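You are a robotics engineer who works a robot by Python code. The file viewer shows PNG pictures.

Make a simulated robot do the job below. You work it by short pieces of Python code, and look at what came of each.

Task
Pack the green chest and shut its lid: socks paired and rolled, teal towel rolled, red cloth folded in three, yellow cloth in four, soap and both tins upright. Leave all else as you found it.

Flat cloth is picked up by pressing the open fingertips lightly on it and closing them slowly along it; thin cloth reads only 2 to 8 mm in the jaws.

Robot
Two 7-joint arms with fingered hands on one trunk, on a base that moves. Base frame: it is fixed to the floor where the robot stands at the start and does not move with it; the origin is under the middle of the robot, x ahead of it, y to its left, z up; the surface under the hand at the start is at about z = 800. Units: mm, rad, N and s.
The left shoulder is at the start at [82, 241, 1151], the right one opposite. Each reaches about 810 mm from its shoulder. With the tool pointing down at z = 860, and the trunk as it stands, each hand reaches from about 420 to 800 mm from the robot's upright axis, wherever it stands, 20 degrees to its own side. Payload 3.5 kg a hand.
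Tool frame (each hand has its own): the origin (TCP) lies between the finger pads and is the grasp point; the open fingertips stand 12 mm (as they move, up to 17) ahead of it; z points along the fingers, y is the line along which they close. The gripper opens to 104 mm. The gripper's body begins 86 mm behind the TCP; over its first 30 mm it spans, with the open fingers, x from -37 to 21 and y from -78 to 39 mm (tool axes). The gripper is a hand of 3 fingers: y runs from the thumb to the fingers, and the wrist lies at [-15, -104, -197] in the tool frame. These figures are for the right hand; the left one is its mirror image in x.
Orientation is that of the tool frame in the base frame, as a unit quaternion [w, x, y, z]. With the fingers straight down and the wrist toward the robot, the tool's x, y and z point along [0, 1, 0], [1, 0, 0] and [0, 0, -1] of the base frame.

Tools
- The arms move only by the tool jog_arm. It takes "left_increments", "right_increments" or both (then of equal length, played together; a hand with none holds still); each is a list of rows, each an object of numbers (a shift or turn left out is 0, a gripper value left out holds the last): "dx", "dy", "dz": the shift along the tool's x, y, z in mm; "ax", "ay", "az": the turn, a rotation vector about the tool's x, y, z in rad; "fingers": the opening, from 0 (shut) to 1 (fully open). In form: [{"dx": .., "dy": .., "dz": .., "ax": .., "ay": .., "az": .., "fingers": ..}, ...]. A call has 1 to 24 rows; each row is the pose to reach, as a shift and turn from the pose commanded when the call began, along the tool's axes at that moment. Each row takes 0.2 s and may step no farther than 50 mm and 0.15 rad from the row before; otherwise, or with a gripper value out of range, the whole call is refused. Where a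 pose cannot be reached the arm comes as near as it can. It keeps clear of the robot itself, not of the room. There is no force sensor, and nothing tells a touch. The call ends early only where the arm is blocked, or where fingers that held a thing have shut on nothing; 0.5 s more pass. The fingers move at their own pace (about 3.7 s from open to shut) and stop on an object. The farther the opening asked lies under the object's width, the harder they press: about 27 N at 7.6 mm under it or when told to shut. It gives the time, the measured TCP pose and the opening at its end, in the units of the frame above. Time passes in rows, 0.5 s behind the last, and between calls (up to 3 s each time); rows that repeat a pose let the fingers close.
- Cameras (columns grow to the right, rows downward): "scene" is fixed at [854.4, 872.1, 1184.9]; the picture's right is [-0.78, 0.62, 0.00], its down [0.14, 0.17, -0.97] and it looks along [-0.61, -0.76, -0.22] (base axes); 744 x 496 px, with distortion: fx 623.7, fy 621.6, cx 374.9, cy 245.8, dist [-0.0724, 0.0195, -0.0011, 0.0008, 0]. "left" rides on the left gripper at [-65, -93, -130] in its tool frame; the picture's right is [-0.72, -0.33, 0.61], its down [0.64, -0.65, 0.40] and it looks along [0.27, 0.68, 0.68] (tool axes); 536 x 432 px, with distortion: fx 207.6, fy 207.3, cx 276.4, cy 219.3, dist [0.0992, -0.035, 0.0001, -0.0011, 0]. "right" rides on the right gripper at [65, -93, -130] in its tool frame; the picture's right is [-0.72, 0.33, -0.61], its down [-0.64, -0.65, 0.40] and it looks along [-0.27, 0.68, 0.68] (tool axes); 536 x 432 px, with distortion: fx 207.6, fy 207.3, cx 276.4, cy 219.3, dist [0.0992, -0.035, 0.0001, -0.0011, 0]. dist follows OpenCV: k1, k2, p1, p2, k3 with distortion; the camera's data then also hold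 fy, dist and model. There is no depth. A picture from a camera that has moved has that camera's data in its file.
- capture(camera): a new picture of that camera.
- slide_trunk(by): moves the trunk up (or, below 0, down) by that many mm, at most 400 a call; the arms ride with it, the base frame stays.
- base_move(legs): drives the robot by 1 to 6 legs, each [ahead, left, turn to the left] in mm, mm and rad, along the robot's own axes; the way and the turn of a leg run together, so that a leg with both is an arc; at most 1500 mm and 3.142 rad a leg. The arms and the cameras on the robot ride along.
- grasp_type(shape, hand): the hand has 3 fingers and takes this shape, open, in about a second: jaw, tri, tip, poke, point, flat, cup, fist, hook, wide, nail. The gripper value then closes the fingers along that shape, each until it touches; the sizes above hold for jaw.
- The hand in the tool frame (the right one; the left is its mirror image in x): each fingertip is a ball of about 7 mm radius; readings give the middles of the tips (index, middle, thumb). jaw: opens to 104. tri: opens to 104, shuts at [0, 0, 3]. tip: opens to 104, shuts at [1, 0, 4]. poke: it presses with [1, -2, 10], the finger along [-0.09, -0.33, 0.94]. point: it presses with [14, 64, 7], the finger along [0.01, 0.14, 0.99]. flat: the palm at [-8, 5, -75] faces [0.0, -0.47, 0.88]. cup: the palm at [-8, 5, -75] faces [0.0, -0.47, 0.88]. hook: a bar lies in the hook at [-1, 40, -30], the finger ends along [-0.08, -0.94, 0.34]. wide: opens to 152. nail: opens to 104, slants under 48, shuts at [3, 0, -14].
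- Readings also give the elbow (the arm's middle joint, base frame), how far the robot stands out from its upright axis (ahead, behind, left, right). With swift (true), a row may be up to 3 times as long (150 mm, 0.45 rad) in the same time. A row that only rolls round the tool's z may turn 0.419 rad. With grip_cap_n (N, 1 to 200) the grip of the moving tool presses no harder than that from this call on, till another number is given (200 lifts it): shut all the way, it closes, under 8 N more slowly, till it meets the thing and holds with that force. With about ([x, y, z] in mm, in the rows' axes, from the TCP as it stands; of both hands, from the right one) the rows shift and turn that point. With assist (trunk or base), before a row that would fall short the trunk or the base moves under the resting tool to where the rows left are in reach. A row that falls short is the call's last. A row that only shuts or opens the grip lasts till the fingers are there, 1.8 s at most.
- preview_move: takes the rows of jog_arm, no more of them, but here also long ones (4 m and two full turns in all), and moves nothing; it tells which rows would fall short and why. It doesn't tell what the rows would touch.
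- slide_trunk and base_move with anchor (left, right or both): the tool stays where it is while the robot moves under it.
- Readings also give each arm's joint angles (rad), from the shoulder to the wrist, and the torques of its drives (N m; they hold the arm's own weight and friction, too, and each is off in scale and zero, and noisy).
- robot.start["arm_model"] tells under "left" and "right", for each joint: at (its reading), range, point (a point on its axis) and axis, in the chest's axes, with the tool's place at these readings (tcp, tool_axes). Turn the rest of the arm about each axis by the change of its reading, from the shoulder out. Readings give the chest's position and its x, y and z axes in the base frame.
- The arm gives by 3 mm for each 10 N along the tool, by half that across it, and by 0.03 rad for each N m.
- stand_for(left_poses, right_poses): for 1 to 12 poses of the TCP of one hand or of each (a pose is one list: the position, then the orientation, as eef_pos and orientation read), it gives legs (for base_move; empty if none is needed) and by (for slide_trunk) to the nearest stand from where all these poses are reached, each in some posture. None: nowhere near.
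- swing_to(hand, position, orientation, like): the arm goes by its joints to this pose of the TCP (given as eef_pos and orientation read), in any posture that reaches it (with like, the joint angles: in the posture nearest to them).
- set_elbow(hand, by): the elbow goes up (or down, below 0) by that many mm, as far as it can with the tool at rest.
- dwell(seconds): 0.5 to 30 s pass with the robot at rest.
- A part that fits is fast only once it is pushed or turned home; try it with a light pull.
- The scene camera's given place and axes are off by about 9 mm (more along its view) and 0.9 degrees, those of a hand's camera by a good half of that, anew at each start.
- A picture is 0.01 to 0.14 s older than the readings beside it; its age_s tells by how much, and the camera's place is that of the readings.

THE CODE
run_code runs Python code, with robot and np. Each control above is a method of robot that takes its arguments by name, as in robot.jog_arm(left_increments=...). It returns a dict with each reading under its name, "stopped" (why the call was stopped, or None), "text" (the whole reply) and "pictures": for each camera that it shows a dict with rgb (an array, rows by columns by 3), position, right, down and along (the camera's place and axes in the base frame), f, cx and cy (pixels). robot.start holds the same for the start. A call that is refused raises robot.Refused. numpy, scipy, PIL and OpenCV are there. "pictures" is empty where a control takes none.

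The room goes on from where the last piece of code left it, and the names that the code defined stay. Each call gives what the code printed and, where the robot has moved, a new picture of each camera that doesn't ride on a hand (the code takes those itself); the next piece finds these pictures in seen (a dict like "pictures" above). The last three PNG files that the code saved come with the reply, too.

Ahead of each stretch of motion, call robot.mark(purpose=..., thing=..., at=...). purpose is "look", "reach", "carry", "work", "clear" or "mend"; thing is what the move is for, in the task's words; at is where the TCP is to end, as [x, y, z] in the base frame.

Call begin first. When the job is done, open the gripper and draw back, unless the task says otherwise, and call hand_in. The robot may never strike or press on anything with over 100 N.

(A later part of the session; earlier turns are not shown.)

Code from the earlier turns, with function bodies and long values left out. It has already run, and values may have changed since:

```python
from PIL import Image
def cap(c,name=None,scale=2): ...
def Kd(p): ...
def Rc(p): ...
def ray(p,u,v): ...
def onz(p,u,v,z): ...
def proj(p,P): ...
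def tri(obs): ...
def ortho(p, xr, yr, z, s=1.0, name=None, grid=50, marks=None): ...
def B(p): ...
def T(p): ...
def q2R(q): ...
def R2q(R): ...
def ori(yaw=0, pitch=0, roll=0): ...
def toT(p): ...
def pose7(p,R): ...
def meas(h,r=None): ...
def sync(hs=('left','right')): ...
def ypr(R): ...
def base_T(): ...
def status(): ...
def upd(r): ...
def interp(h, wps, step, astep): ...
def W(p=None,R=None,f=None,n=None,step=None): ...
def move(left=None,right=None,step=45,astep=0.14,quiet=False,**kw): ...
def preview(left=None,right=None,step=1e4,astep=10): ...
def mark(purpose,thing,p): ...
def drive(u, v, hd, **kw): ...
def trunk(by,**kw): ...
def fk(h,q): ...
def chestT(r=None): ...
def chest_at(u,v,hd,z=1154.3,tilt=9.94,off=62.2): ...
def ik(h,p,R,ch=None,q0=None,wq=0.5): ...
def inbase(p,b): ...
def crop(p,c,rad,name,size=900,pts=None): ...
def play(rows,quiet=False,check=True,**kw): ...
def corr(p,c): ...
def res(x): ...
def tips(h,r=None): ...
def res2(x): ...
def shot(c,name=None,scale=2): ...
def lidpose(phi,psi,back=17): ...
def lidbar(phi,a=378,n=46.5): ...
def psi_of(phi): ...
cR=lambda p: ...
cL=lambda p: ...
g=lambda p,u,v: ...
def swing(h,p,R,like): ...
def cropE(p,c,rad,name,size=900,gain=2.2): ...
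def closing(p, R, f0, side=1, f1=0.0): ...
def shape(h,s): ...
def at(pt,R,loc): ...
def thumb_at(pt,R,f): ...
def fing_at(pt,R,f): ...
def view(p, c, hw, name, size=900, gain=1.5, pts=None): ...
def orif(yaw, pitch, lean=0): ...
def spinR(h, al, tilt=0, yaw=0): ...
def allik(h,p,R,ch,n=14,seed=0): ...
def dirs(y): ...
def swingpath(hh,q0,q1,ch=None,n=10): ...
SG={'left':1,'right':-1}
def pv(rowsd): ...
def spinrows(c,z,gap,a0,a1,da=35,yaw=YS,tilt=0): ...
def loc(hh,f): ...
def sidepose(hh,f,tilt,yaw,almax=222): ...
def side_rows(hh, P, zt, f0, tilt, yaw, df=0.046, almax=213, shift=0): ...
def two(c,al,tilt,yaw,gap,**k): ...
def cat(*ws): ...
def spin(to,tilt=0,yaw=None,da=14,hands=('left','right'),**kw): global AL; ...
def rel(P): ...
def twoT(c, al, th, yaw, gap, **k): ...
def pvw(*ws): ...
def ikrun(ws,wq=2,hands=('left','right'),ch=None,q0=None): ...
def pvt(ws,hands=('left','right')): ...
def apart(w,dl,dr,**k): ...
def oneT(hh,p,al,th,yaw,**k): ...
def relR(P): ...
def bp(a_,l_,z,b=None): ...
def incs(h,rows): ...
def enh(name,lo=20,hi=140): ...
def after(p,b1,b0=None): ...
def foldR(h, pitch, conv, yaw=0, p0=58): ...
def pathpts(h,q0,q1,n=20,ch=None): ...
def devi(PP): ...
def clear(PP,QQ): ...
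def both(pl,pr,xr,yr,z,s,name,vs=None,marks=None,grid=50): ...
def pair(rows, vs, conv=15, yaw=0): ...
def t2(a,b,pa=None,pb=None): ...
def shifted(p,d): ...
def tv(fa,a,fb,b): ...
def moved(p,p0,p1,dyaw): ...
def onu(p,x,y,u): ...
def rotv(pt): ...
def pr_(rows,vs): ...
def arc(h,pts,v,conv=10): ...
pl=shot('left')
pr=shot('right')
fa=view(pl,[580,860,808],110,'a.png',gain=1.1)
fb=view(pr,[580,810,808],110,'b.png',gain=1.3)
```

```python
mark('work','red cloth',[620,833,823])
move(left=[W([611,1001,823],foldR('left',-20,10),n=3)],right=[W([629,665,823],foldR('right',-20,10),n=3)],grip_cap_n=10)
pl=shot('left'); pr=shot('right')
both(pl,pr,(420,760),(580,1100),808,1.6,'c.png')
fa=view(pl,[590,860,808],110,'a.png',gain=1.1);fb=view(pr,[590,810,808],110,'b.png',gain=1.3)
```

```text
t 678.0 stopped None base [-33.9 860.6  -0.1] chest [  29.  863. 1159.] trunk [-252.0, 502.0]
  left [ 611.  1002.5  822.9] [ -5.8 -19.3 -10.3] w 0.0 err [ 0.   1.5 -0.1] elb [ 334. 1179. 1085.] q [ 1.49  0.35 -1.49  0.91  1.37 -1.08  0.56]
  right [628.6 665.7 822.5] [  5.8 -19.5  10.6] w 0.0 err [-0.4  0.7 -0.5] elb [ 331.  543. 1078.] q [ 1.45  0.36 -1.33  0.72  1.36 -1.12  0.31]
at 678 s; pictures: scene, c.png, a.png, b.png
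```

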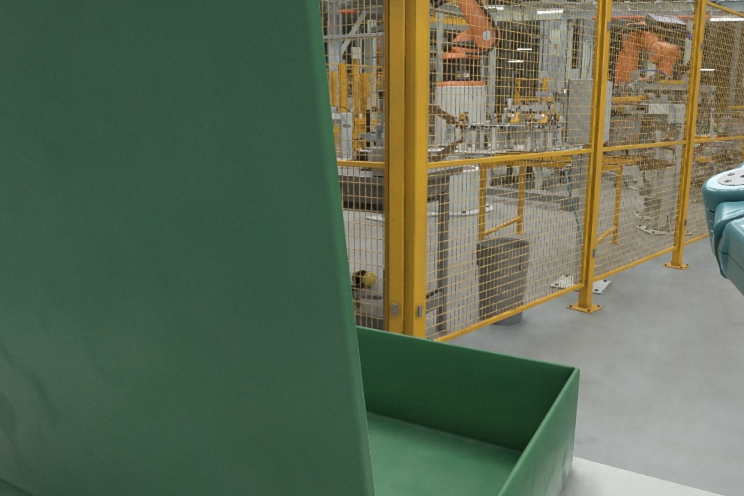

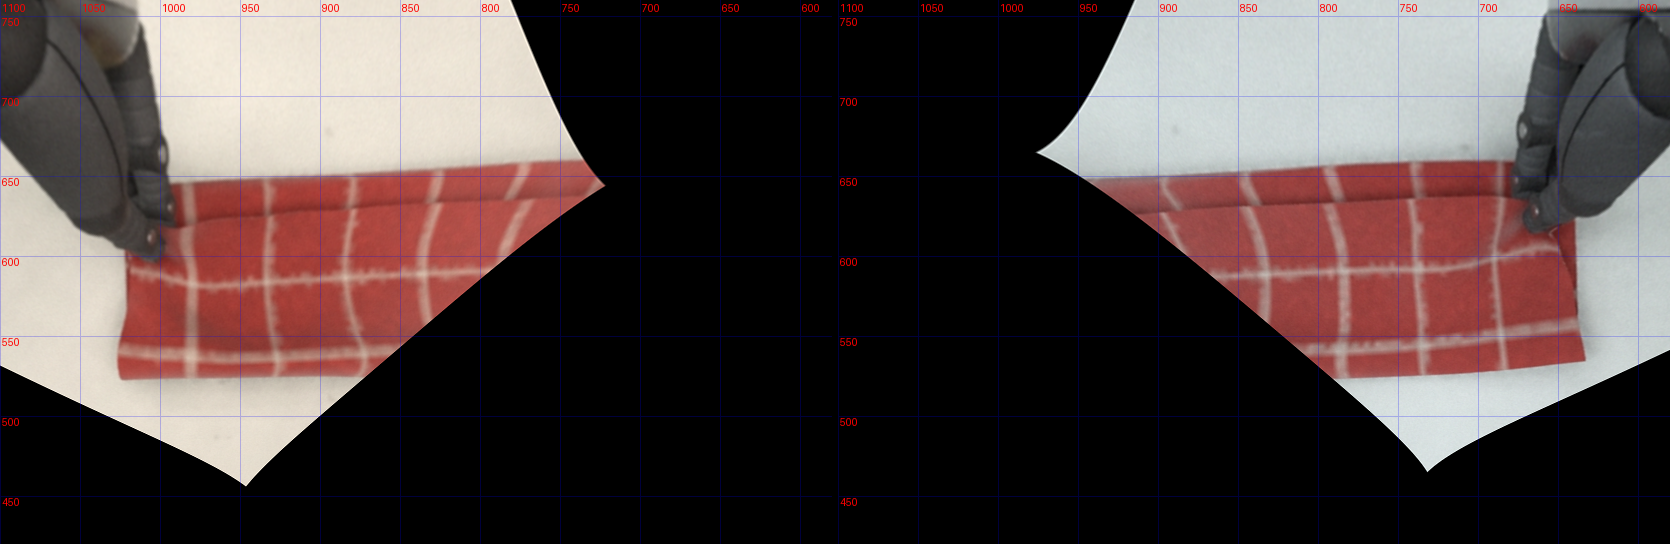

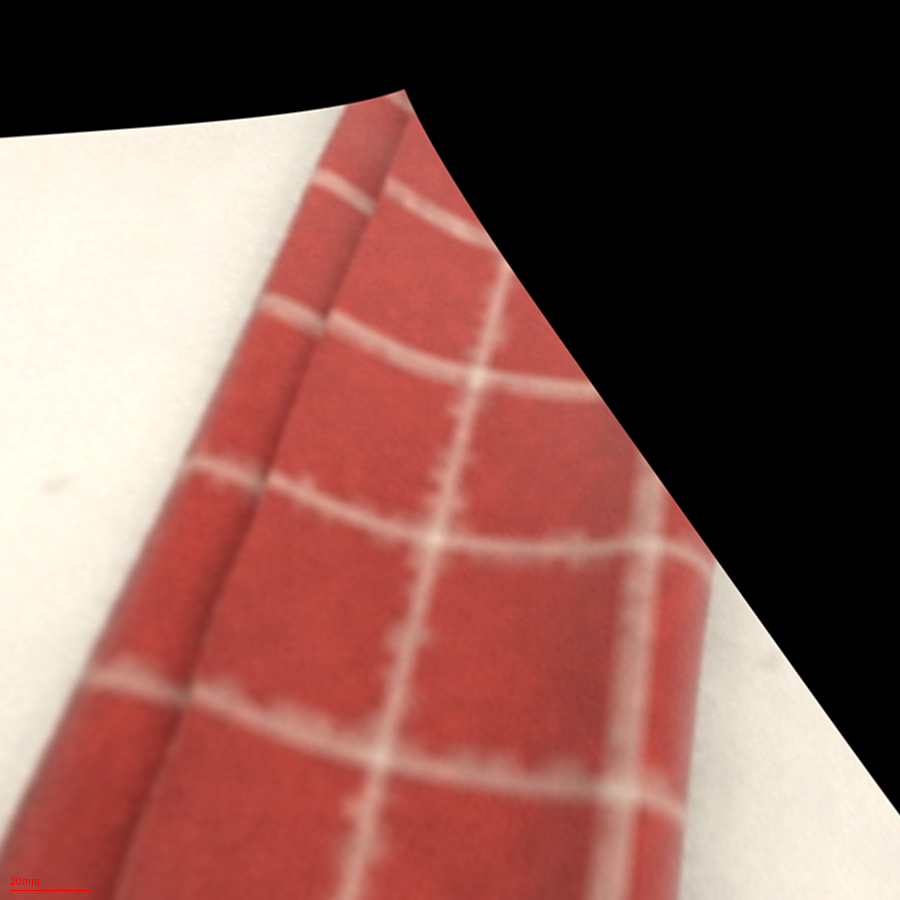

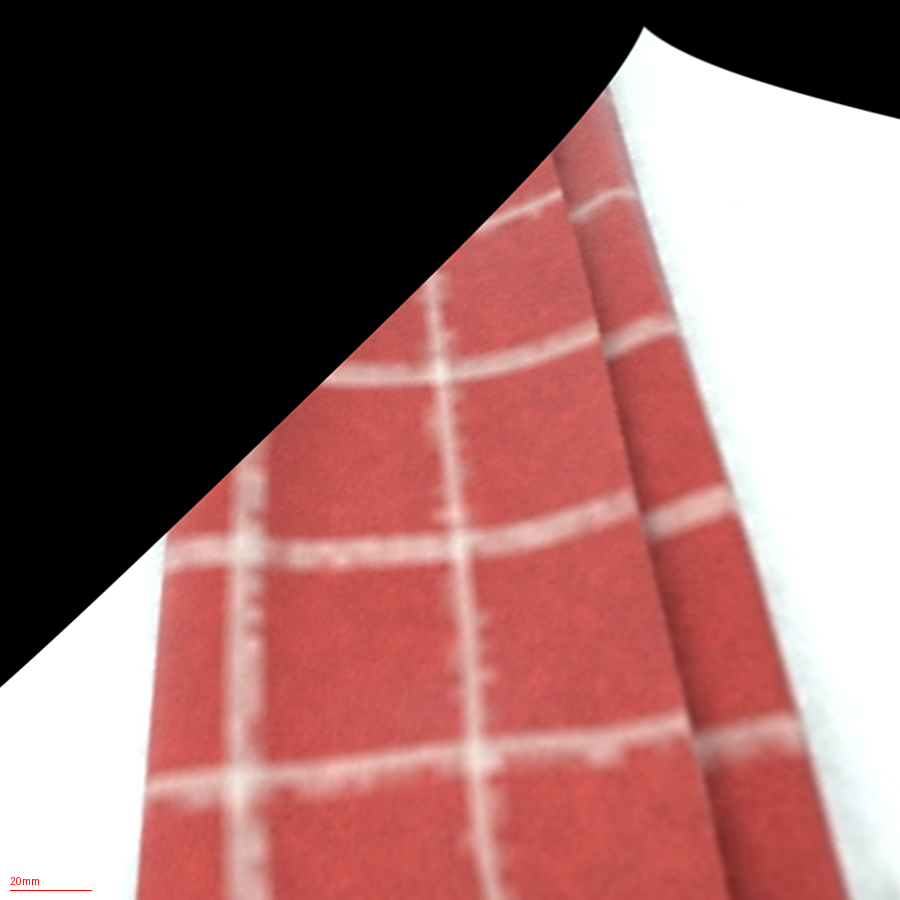

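```python
mark('clear','red cloth',[640,833,900])
def rel(h,u,v):
    return [W([u+3,v,825],foldR(h,-18,10),f=.1,n=2),W([u+10,v,828],foldR(h,-13,10),f=.22,n=2),W([u+20,v,832],foldR(h,-6,10),f=.33,n=2),W([u+24,v,850],foldR(h,-3,10),f=.36,n=2),W([u+5,v,900],ori(-SG[h]*8,1.2,0),f=.38,n=3)]
move(left=rel('left',611,1001),right=rel('right',629,665))
pl=shot('left'); pr=shot('right')
both(pl,pr,(420,760),(580,1100),808,1.6,'c.png')
```

```text
t 680.9 stopped None base [-33.9 860.6  -0.1] chest [  30.  863. 1159.] trunk [-252.0, 502.0]
  left [ 615.8 1002.3  899.1] [-8.1  1.4 -0.1] w 39.8 err [-0.2  1.3 -0.9] elb [ 320. 1237. 1121.] q [ 1.62  0.55 -1.58  1.47  0.94 -1.04  0.96]
  right [634.3 664.7 899.2] [7.8 1.2 0. ] w 39.0 err [ 0.3 -0.3 -0.8] elb [ 303.  468. 1101.] q [ 1.52  0.63 -1.41  1.38  0.97 -1.03  0.72]
at 681 s; pictures: scene, c.png
```

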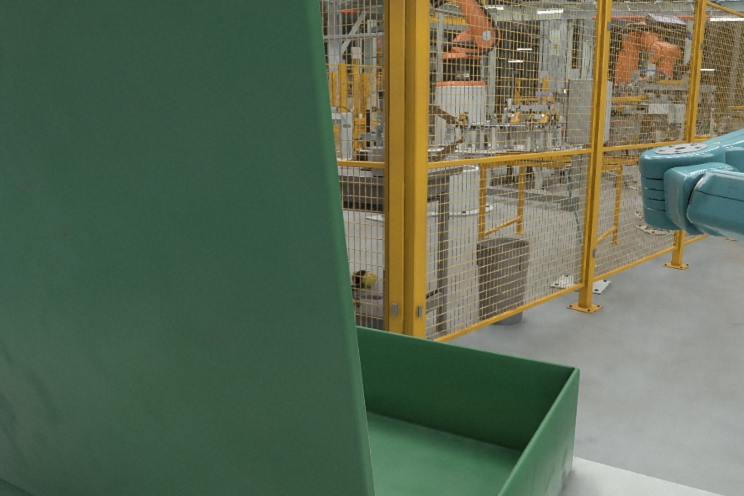

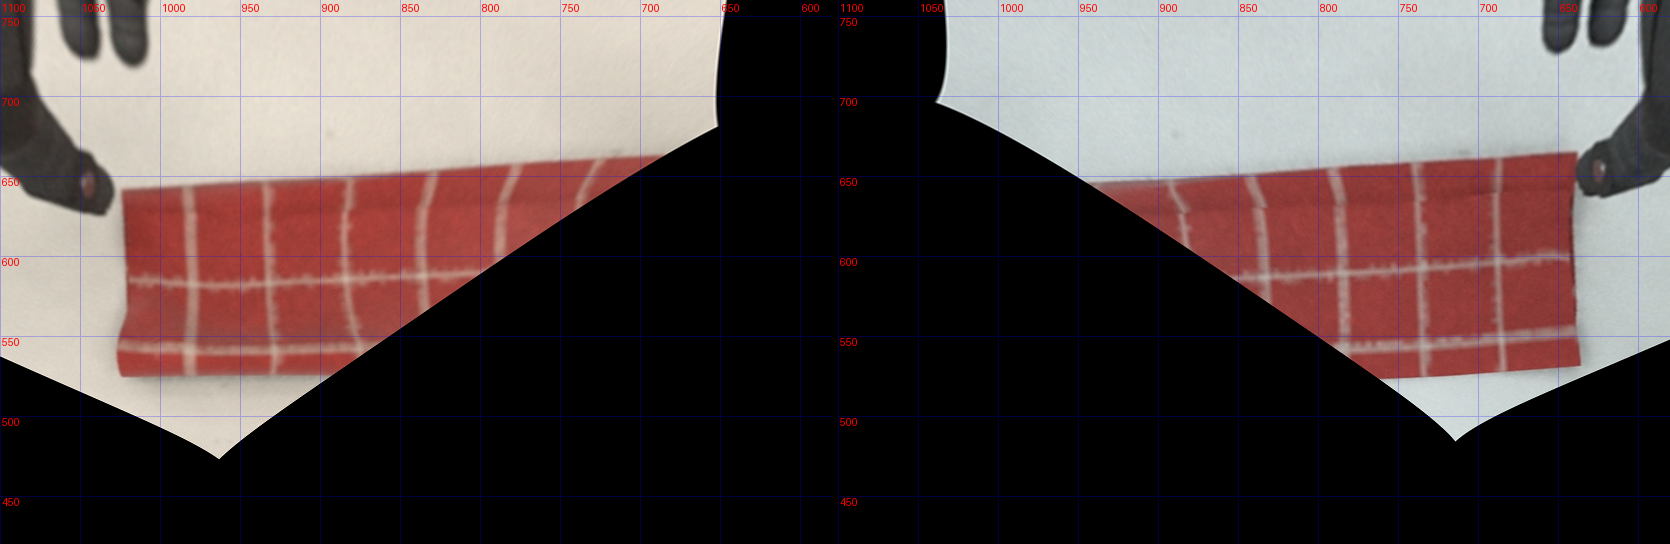

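```python
mark('reach','red cloth',[595,832,813.5])
RL=ori(-8,1.2,0);RR=ori(8,1.2,0)
move(left=[W([592,957,830],RL,f=.38,n=3),W([592,957,813.5],RL,n=3)],right=[W([598,707,830],RR,f=.38,n=3),W([598,707,813.5],RR,n=3)])
print(tips('left').round(1),tips('right').round(1))
mark('work','red cloth',[478,832,813.5])
move(left=[W([552,957,813.5],RL,n=3)],right=[W([556,707,813.5],RR,n=3)])
pl=shot('left'); pr=shot('right')
both(pl,pr,(380,720),(580,1100),808,1.6,'c.png')
```

```text
t 682.5 stopped None base [-33.9 860.6  -0.1] chest [  30.  863. 1159.] trunk [-252.0, 502.0]
  left [592.3 958.1 813.5] [-8.1  1.3 -0.1] w 39.8 err [ 0.3  1.1 -0. ] elb [ 324. 1207. 1077.] q [ 1.47  0.44 -1.65  1.44  0.73 -0.98  1.15]
  right [598.  708.1 813.3] [7.8 1.2 0.2] w 39.0 err [ 0.   1.1 -0.2] elb [ 299.  482. 1058.] q [ 1.36  0.58 -1.48  1.46  0.73 -0.97  0.96]
[[618.3 948.  810. ]
 [620.  964.9 810.9]
 [564.8 961.9 810.4]] [[623.4 717.2 809.3]
 [625.4 700.7 810.6]
 [572.  704.9 809.6]]
t 683.6 stopped None base [-33.9 860.6  -0.1] chest [  30.  863. 1157.] trunk [-252.0, 502.0]
  left [552.3 958.5 813.2] [-8.   1.4 -0.2] w 40.2 err [ 0.3  1.5 -0.3] elb [ 316. 1228. 1076.] q [ 1.47  0.52 -1.68  1.64  0.66 -1.06  1.27]
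  right [555.8 707.2 813.3] [7.8 1.2 0. ] w 40.2 err [-0.2  0.2 -0.2] elb [ 284.  458. 1058.] q [ 1.35  0.67 -1.51  1.68  0.66 -1.04  1.09]
at 684 s; pictures: scene, c.png
```

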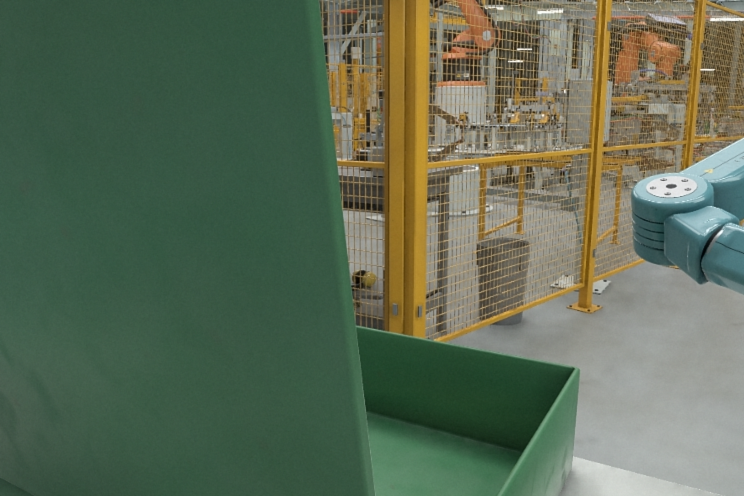

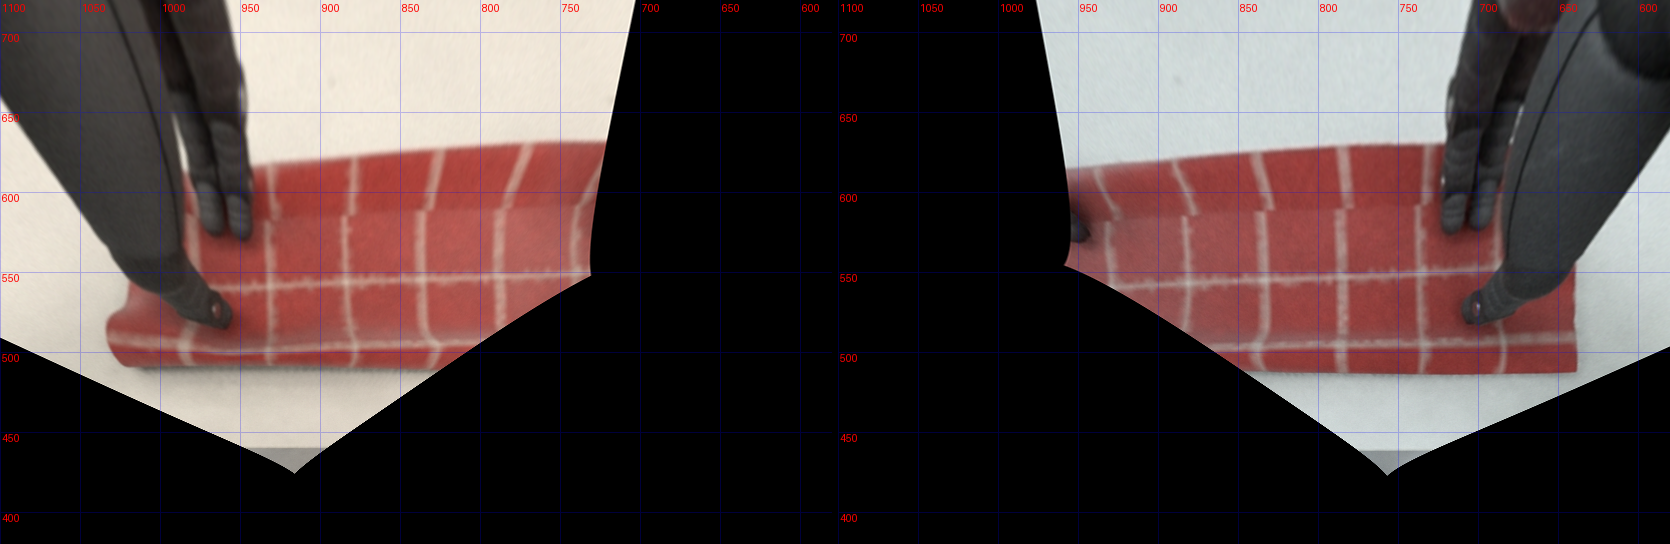

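```python
fa=view(pl,[560,840,808],90,'a.png',gain=1.1);fb=view(pr,[560,830,808],90,'b.png',gain=1.3)
print(np.round(pl['position']),np.round(pr['position']))
```

```text
[446. 912. 934.] [451. 758. 949.]
at 684 s; pictures: a.png, b.png
```

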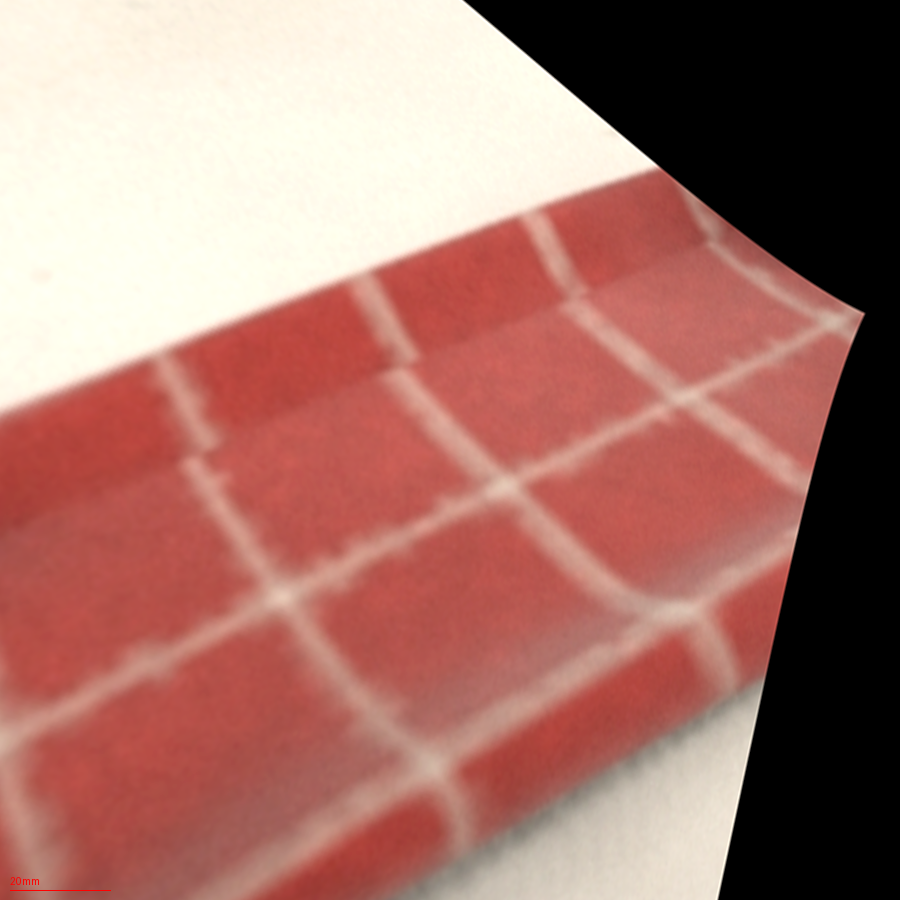

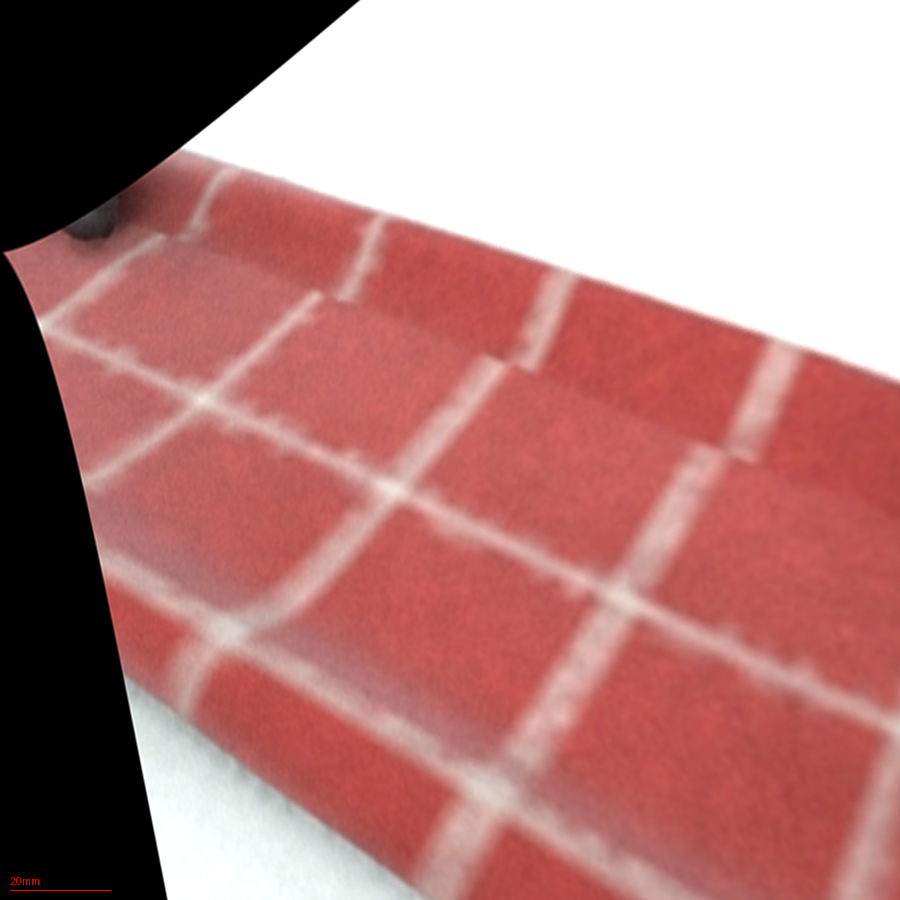

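```python
print('l2',tv(fa,(675,612),fb,(228,632)))
print('l1',tv(fa,(503,487),fb,(393,488)))
print('edge',tv(fa,(395,370),fb,(495,358)))
print('far',tv(fa,(360,278),fb,(563,273)))
print('near',tv(fa,(730,688),fb,(185,712)))
```

```text
l2 (array([502., 834., 815.]), [[1.4, 0.5], [1.2, -0.7]])
l1 (array([548., 835., 805.]), [[0.3, 0.2], [0.2, -0.2]])
edge (array([588., 837., 808.]), [[-0.1, -0.0], [-0.0, 0.0]])
far (array([610., 833., 819.]), [[-0.1, -0.1], [-0.1, 0.1]])
near (array([489., 833., 810.]), [[1.5, 0.5], [1.2, -0.7]])
at 684 s; pictures: none, as the robot has not moved
```

```python
move(left=[W([550,957,814.6],RL,n=1),W([474,957,814.6],RL,n=2)],right=[W([554,707,814.6],RR,n=1),W([479,707,814.6],RR,n=2)])
pl=shot('left'); pr=shot('right')
both(pl,pr,(340,680),(580,1100),808,1.6,'c.png')
fa=view(pl,[482,840,808],90,'a.png',gain=1.1);fb=view(pr,[482,830,808],90,'b.png',gain=1.3)
```

```text
t 684.8 stopped None base [-33.9 860.6  -0.1] chest [  30.  863. 1158.] trunk [-252.0, 502.0]
  left [474.2 958.7 814.3] [-8.   1.5 -0.2] w 39.8 err [ 0.2  1.7 -0.3] elb [ 299. 1254. 1071.] q [ 1.43  0.61 -1.71  1.98  0.53 -1.24  1.46]
  right [479.  707.6 814.4] [7.8 1.2 0.2] w 40.2 err [ 0.   0.6 -0.2] elb [ 256.  427. 1052.] q [ 1.27  0.8  -1.51  2.01  0.52 -1.19  1.25]
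at 685 s; pictures: scene, c.png, a.png, b.png
```

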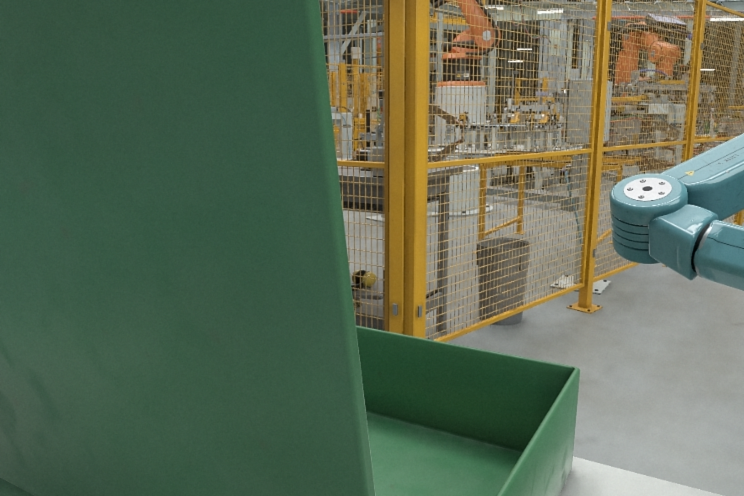

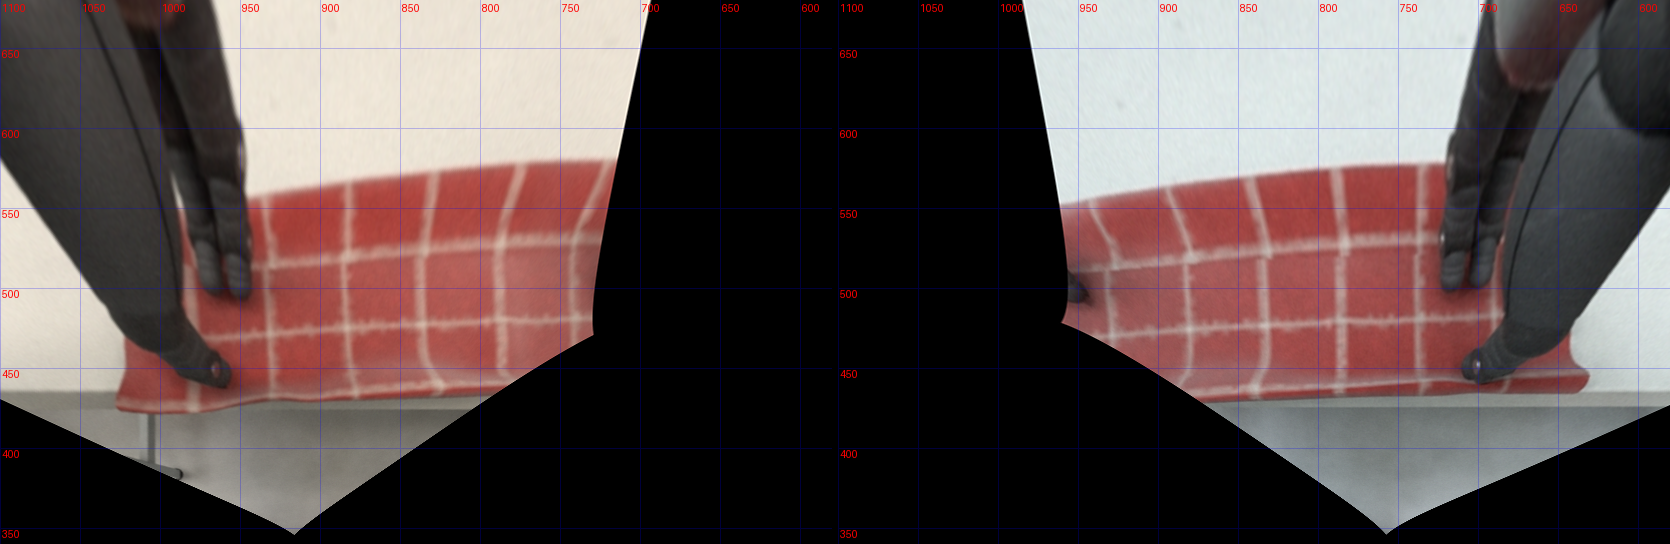

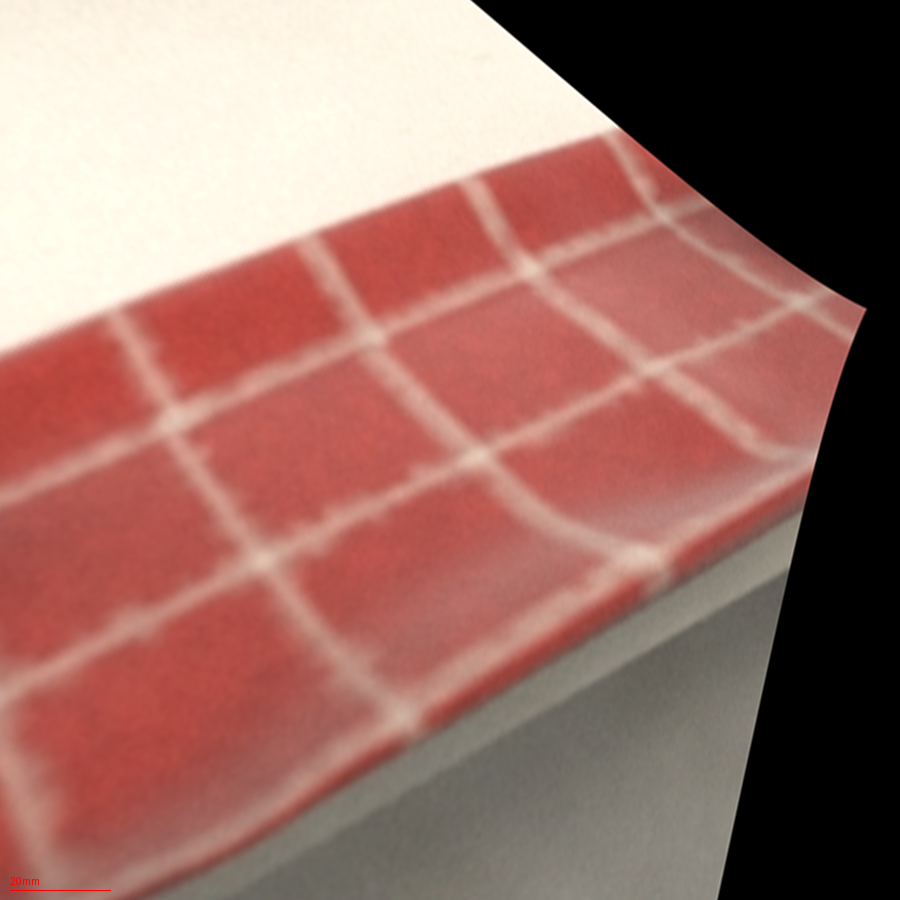

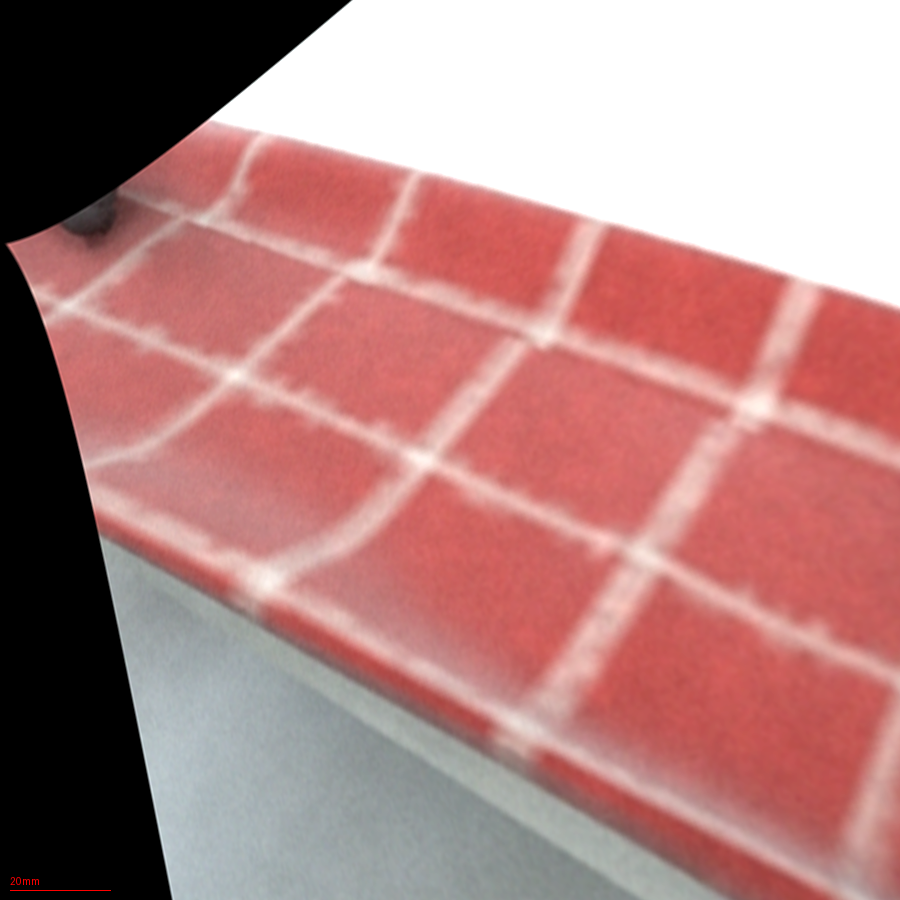

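```python
mark('mend','red cloth',[470,832,816])
RL2=ori(-8,-8,0);RR2=ori(8,-8,0)
move(left=[W([476,957,826],RL,n=1),W([501,957,830],RL2,n=2),W([501,957,816.2],RL2,n=2)],right=[W([481,707,826],RR,n=1),W([517,707,830],RR2,n=2),W([517,707,816.2],RR2,n=2)])
print(tips('left').round(1),tips('right').round(1))
pl=shot('left'); pr=shot('right')
both(pl,pr,(340,680),(580,1100),808,1.6,'b.png')
move(left=[W([465,957,816.2],RL2,n=3)],right=[W([473,707,816.2],RR2,n=3)])
pl=shot('left'); pr=shot('right')
both(pl,pr,(340,680),(580,1100),808,1.6,'c.png')
```

```text
t 686.3 stopped None base [-33.9 860.6  -0.1] chest [  29.  863. 1159.] trunk [-252.0, 502.0]
  left [501.3 958.  816.2] [-8.  -7.8 -0. ] w 40.2 err [ 0.3  1.  -0. ] elb [ 314. 1233. 1083.] q [ 1.48  0.54 -1.67  1.74  0.82 -1.19  1.24]
  right [516.7 707.6 816. ] [ 7.9 -8.1  0.1] w 40.2 err [-0.3  0.6 -0.2] elb [ 285.  455. 1066.] q [ 1.37  0.68 -1.5   1.73  0.83 -1.17  1.03]
[[525.5 948.2 808.3]
 [528.2 965.  809.4]
 [474.7 962.1 816.9]] [[541.1 716.6 807.8]
 [543.4 700.2 809.1]
 [489.  703.6 817.1]]
t 687.3 stopped None base [-33.9 860.6  -0.1] chest [  29.  863. 1159.] trunk [-252.0, 502.0]
  left [465.2 958.7 816.2] [-8.  -7.7 -0. ] w 40.2 err [ 0.2  1.7 -0. ] elb [ 306. 1246. 1079.] q [ 1.46  0.58 -1.67  1.9   0.76 -1.26  1.34]
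  right [472.8 707.5 816.4] [ 7.8 -8.  -0. ] w 40.6 err [-0.2  0.5  0.2] elb [ 269.  437. 1062.] q [ 1.33  0.75 -1.5   1.93  0.76 -1.24  1.14]
at 687 s; pictures: scene, b.png, c.png
```

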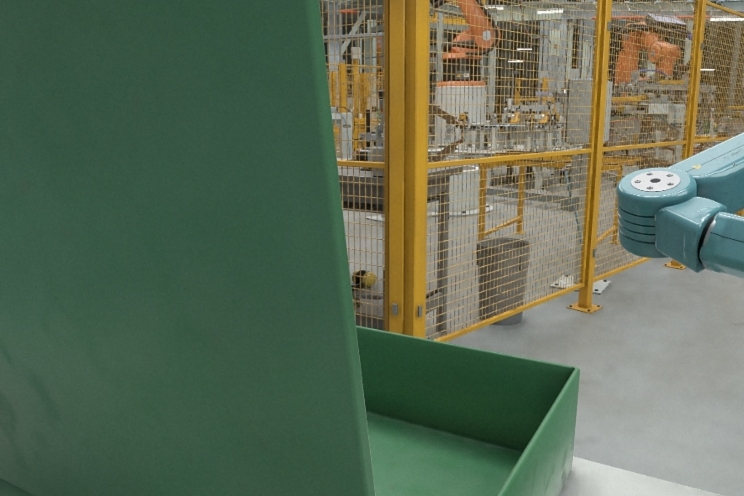

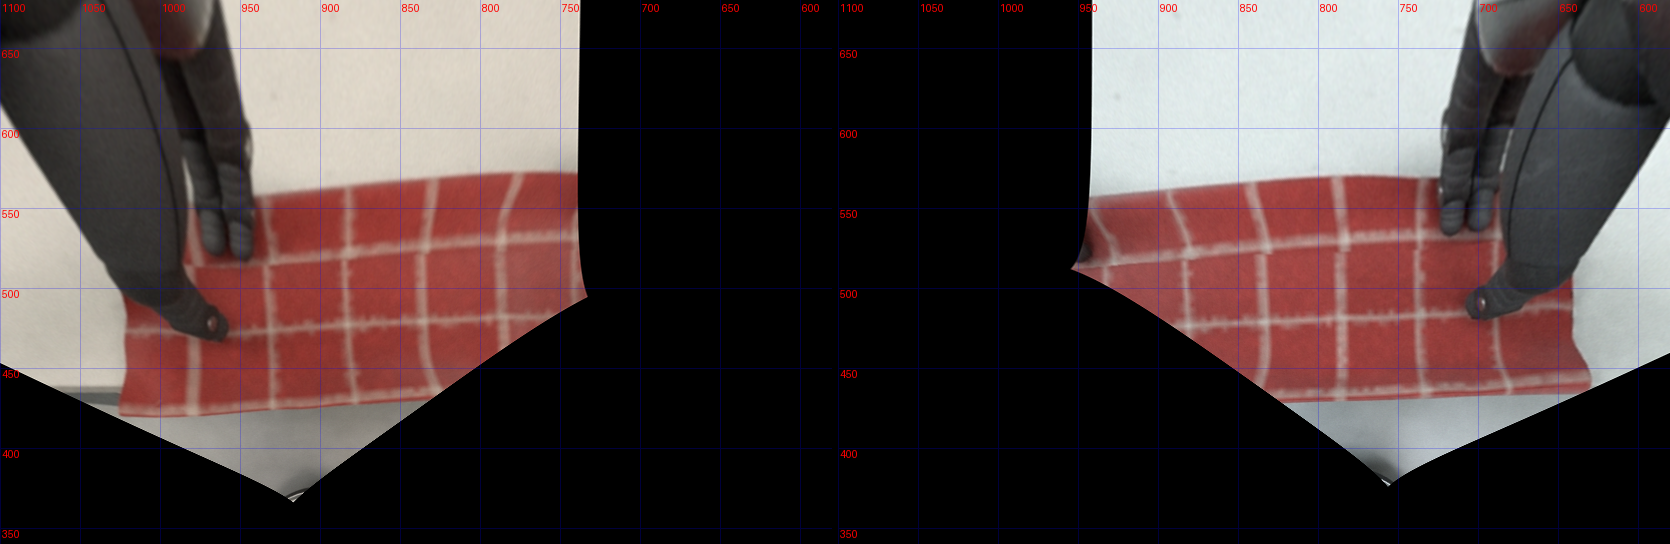

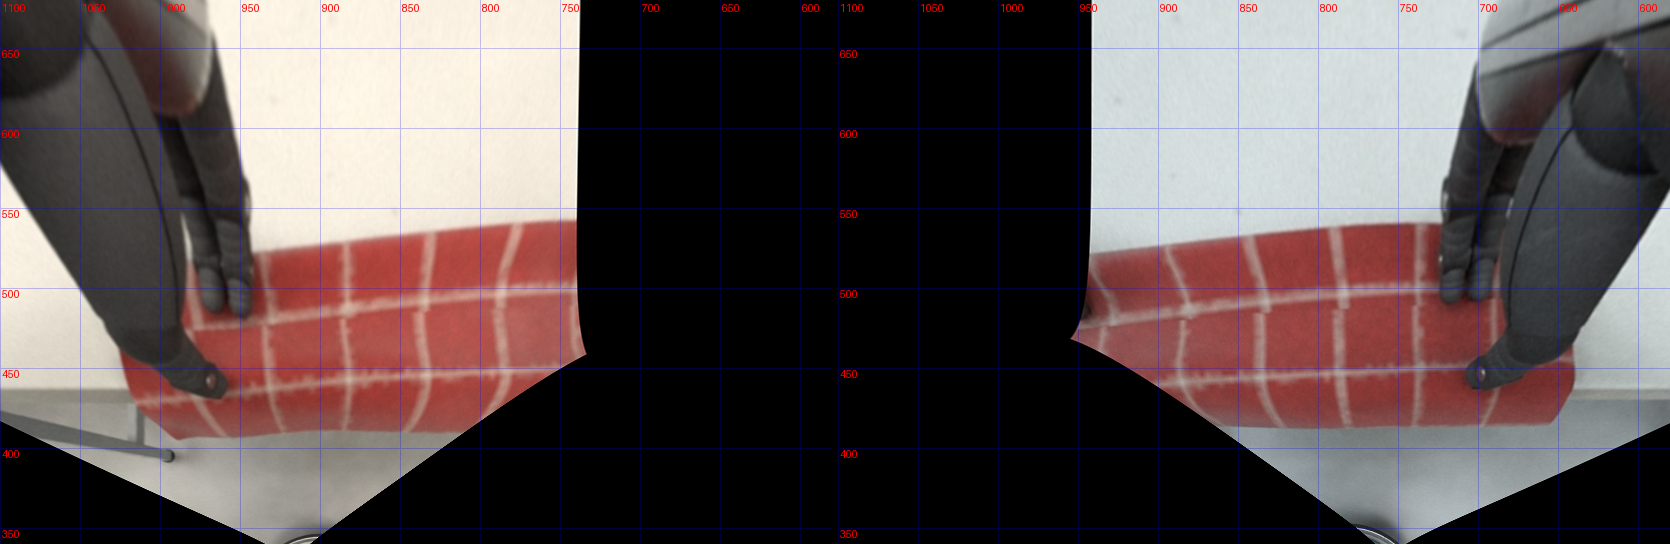

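```python
move(left=[W([465,957,826],RL2,n=1),W([432,957,828],RL2,n=1),W([432,957,819.3],RL2,n=2),W([452,957,819.3],RL2,n=3)],
     right=[W([473,707,826],RR2,n=1),W([445,707,828],RR2,n=1),W([445,707,819.5],RR2,n=2),W([465,707,819.5],RR2,n=3)])
print(tips('left').round(1),tips('right').round(1))
pl=shot('left'); pr=shot('right')
both(pl,pr,(340,680),(580,1100),808,1.6,'c.png')
```

```text
t 690.1 stopped None base [-33.9 860.6  -0.1] chest [  30.  863. 1159.] trunk [-252.0, 502.0]
  left [452.  958.7 818.5] [-8.  -7.8 -0. ] w 40.2 err [-0.   1.7 -0.8] elb [ 305. 1249. 1082.] q [ 1.48  0.6  -1.69  1.96  0.76 -1.28  1.38]
  right [465.  707.4 819.5] [ 7.9 -8.2  0.1] w 40.6 err [ 0.   0.4 -0. ] elb [ 268.  434. 1066.] q [ 1.35  0.77 -1.52  1.96  0.76 -1.25  1.16]
[[477.3 948.9 810.6]
 [478.9 965.6 811.7]
 [425.4 962.7 819.2]] [[490.3 717.2 811.7]
 [491.7 700.  812.6]
 [437.3 703.4 820.6]]
at 690 s; pictures: scene, c.png
```

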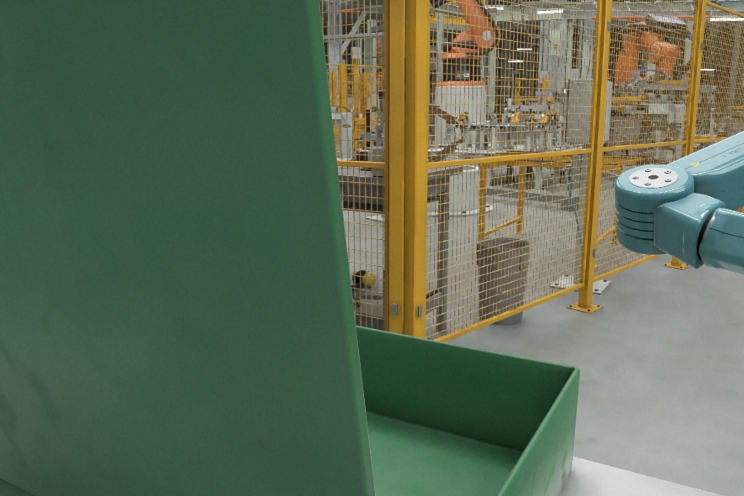

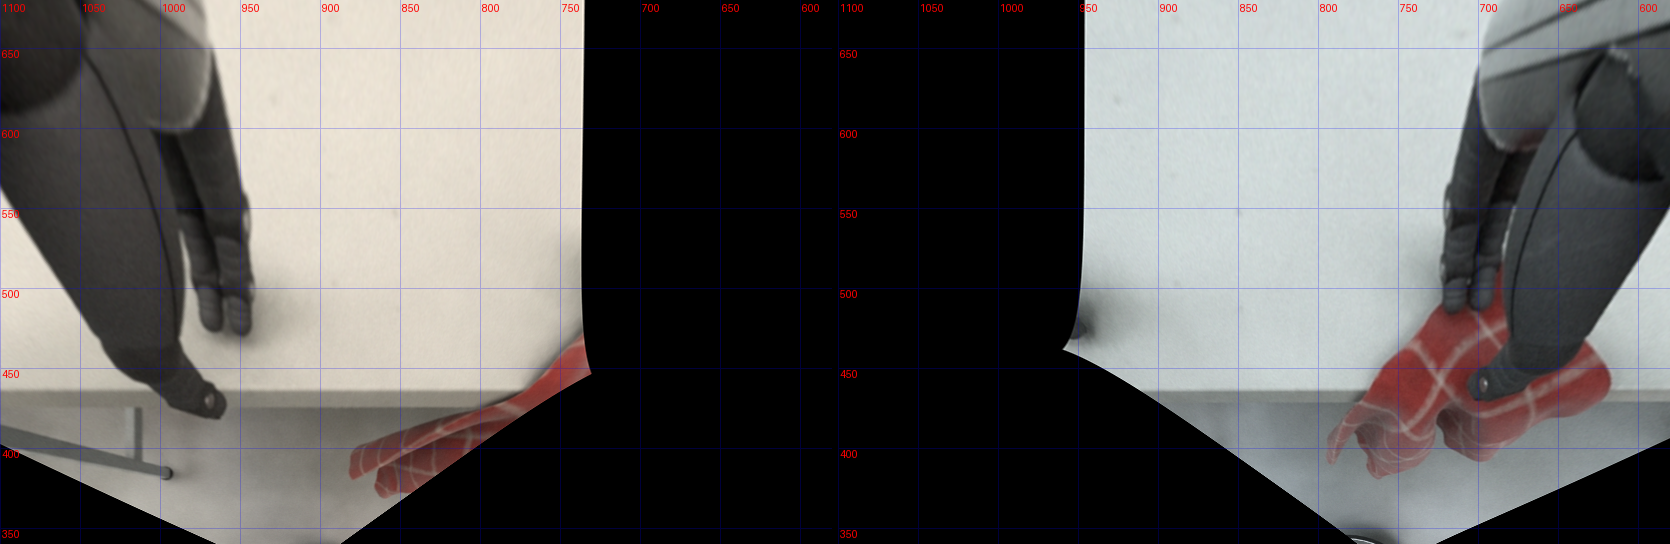

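```python
mark('mend','red cloth',[465,707,814.5])
move(right=[W([465,707,814.5],RR2,n=1)])
print(tips('right').round(1))
pl=shot('left','l.png'); pr=shot('right','r.png')
```

```text
t 690.8 stopped None base [-33.9 860.6  -0.1] chest [  29.  863. 1159.] trunk [-252.0, 502.0]
  left [451.7 958.7 818.8] [-8.  -7.8 -0. ] w 40.2 err [-0.3  1.7 -0.5] elb [ 305. 1249. 1082.] q [ 1.48  0.6  -1.69  1.96  0.76 -1.28  1.38]
  right [465.1 707.3 815.4] [ 7.9 -8.  -0. ] w 40.2 err [0.1 0.3 0.9] elb [ 268.  434. 1064.] q [ 1.34  0.76 -1.52  1.96  0.75 -1.24  1.17]
[[488.8 717.  807.1]
 [491.7 699.9 808.6]
 [437.3 703.3 816.4]]
at 691 s; pictures: scene, l.png, r.png
```

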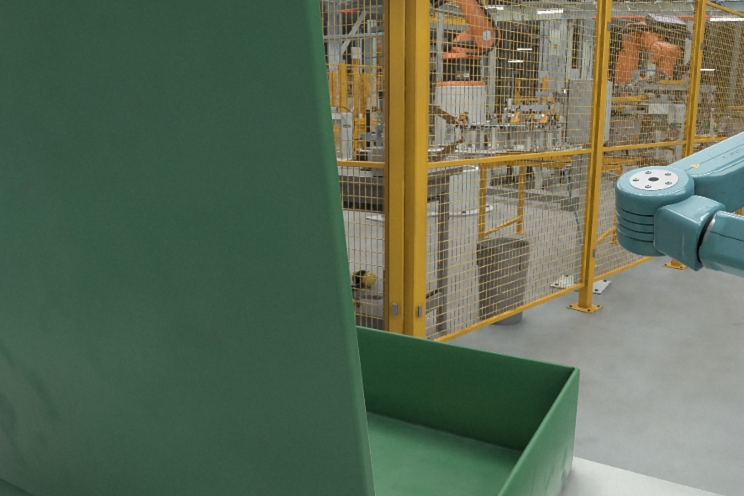

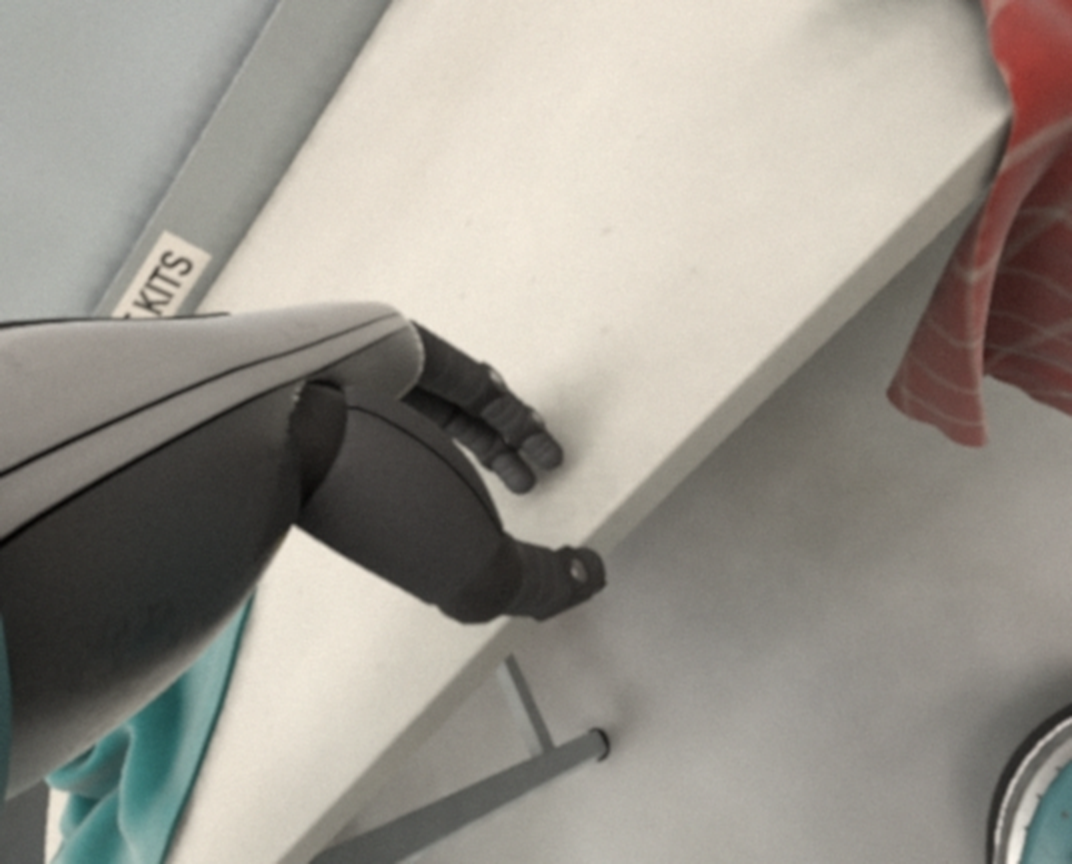

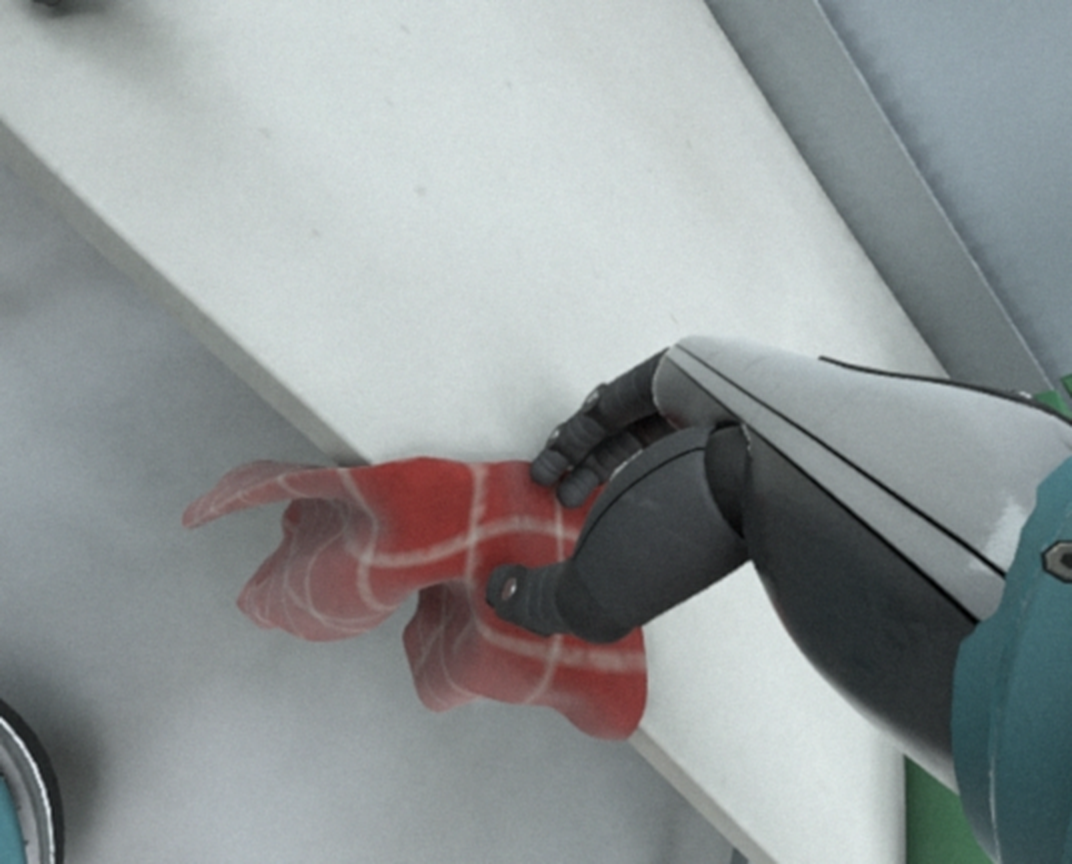

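```python
print(t2((890,397),(185,522)))
print(t2((985,445),(185,522)))
print(np.round(pl['position']),np.round(pr['position']))
im=Image.fromarray(np.clip(pl['rgb'][0:260,400:536].astype(float)*1.5,0,255).astype(np.uint8)).resize((136*4,260*4),Image.LANCZOS)
im2=Image.fromarray(np.clip(pr['rgb'][190:390,70:340].astype(float)*1.3,0,255).astype(np.uint8)).resize((270*4,200*4),Image.LANCZOS)
I=Image.new('RGB',(136*4+270*4,1040));I.paste(im,(0,0));I.paste(im2,(544,0));I.save('a.png')
```

```text
(array([413., 815., 692.]), [array([21.2,  4.9]), array([ 11.8, -15.6])])
(array([394., 812., 672.]), [array([-5.4, -2.6]), array([-4.4,  3.4])])
[365. 908. 954.] [382. 761. 964.]
at 691 s; pictures: a.png
```

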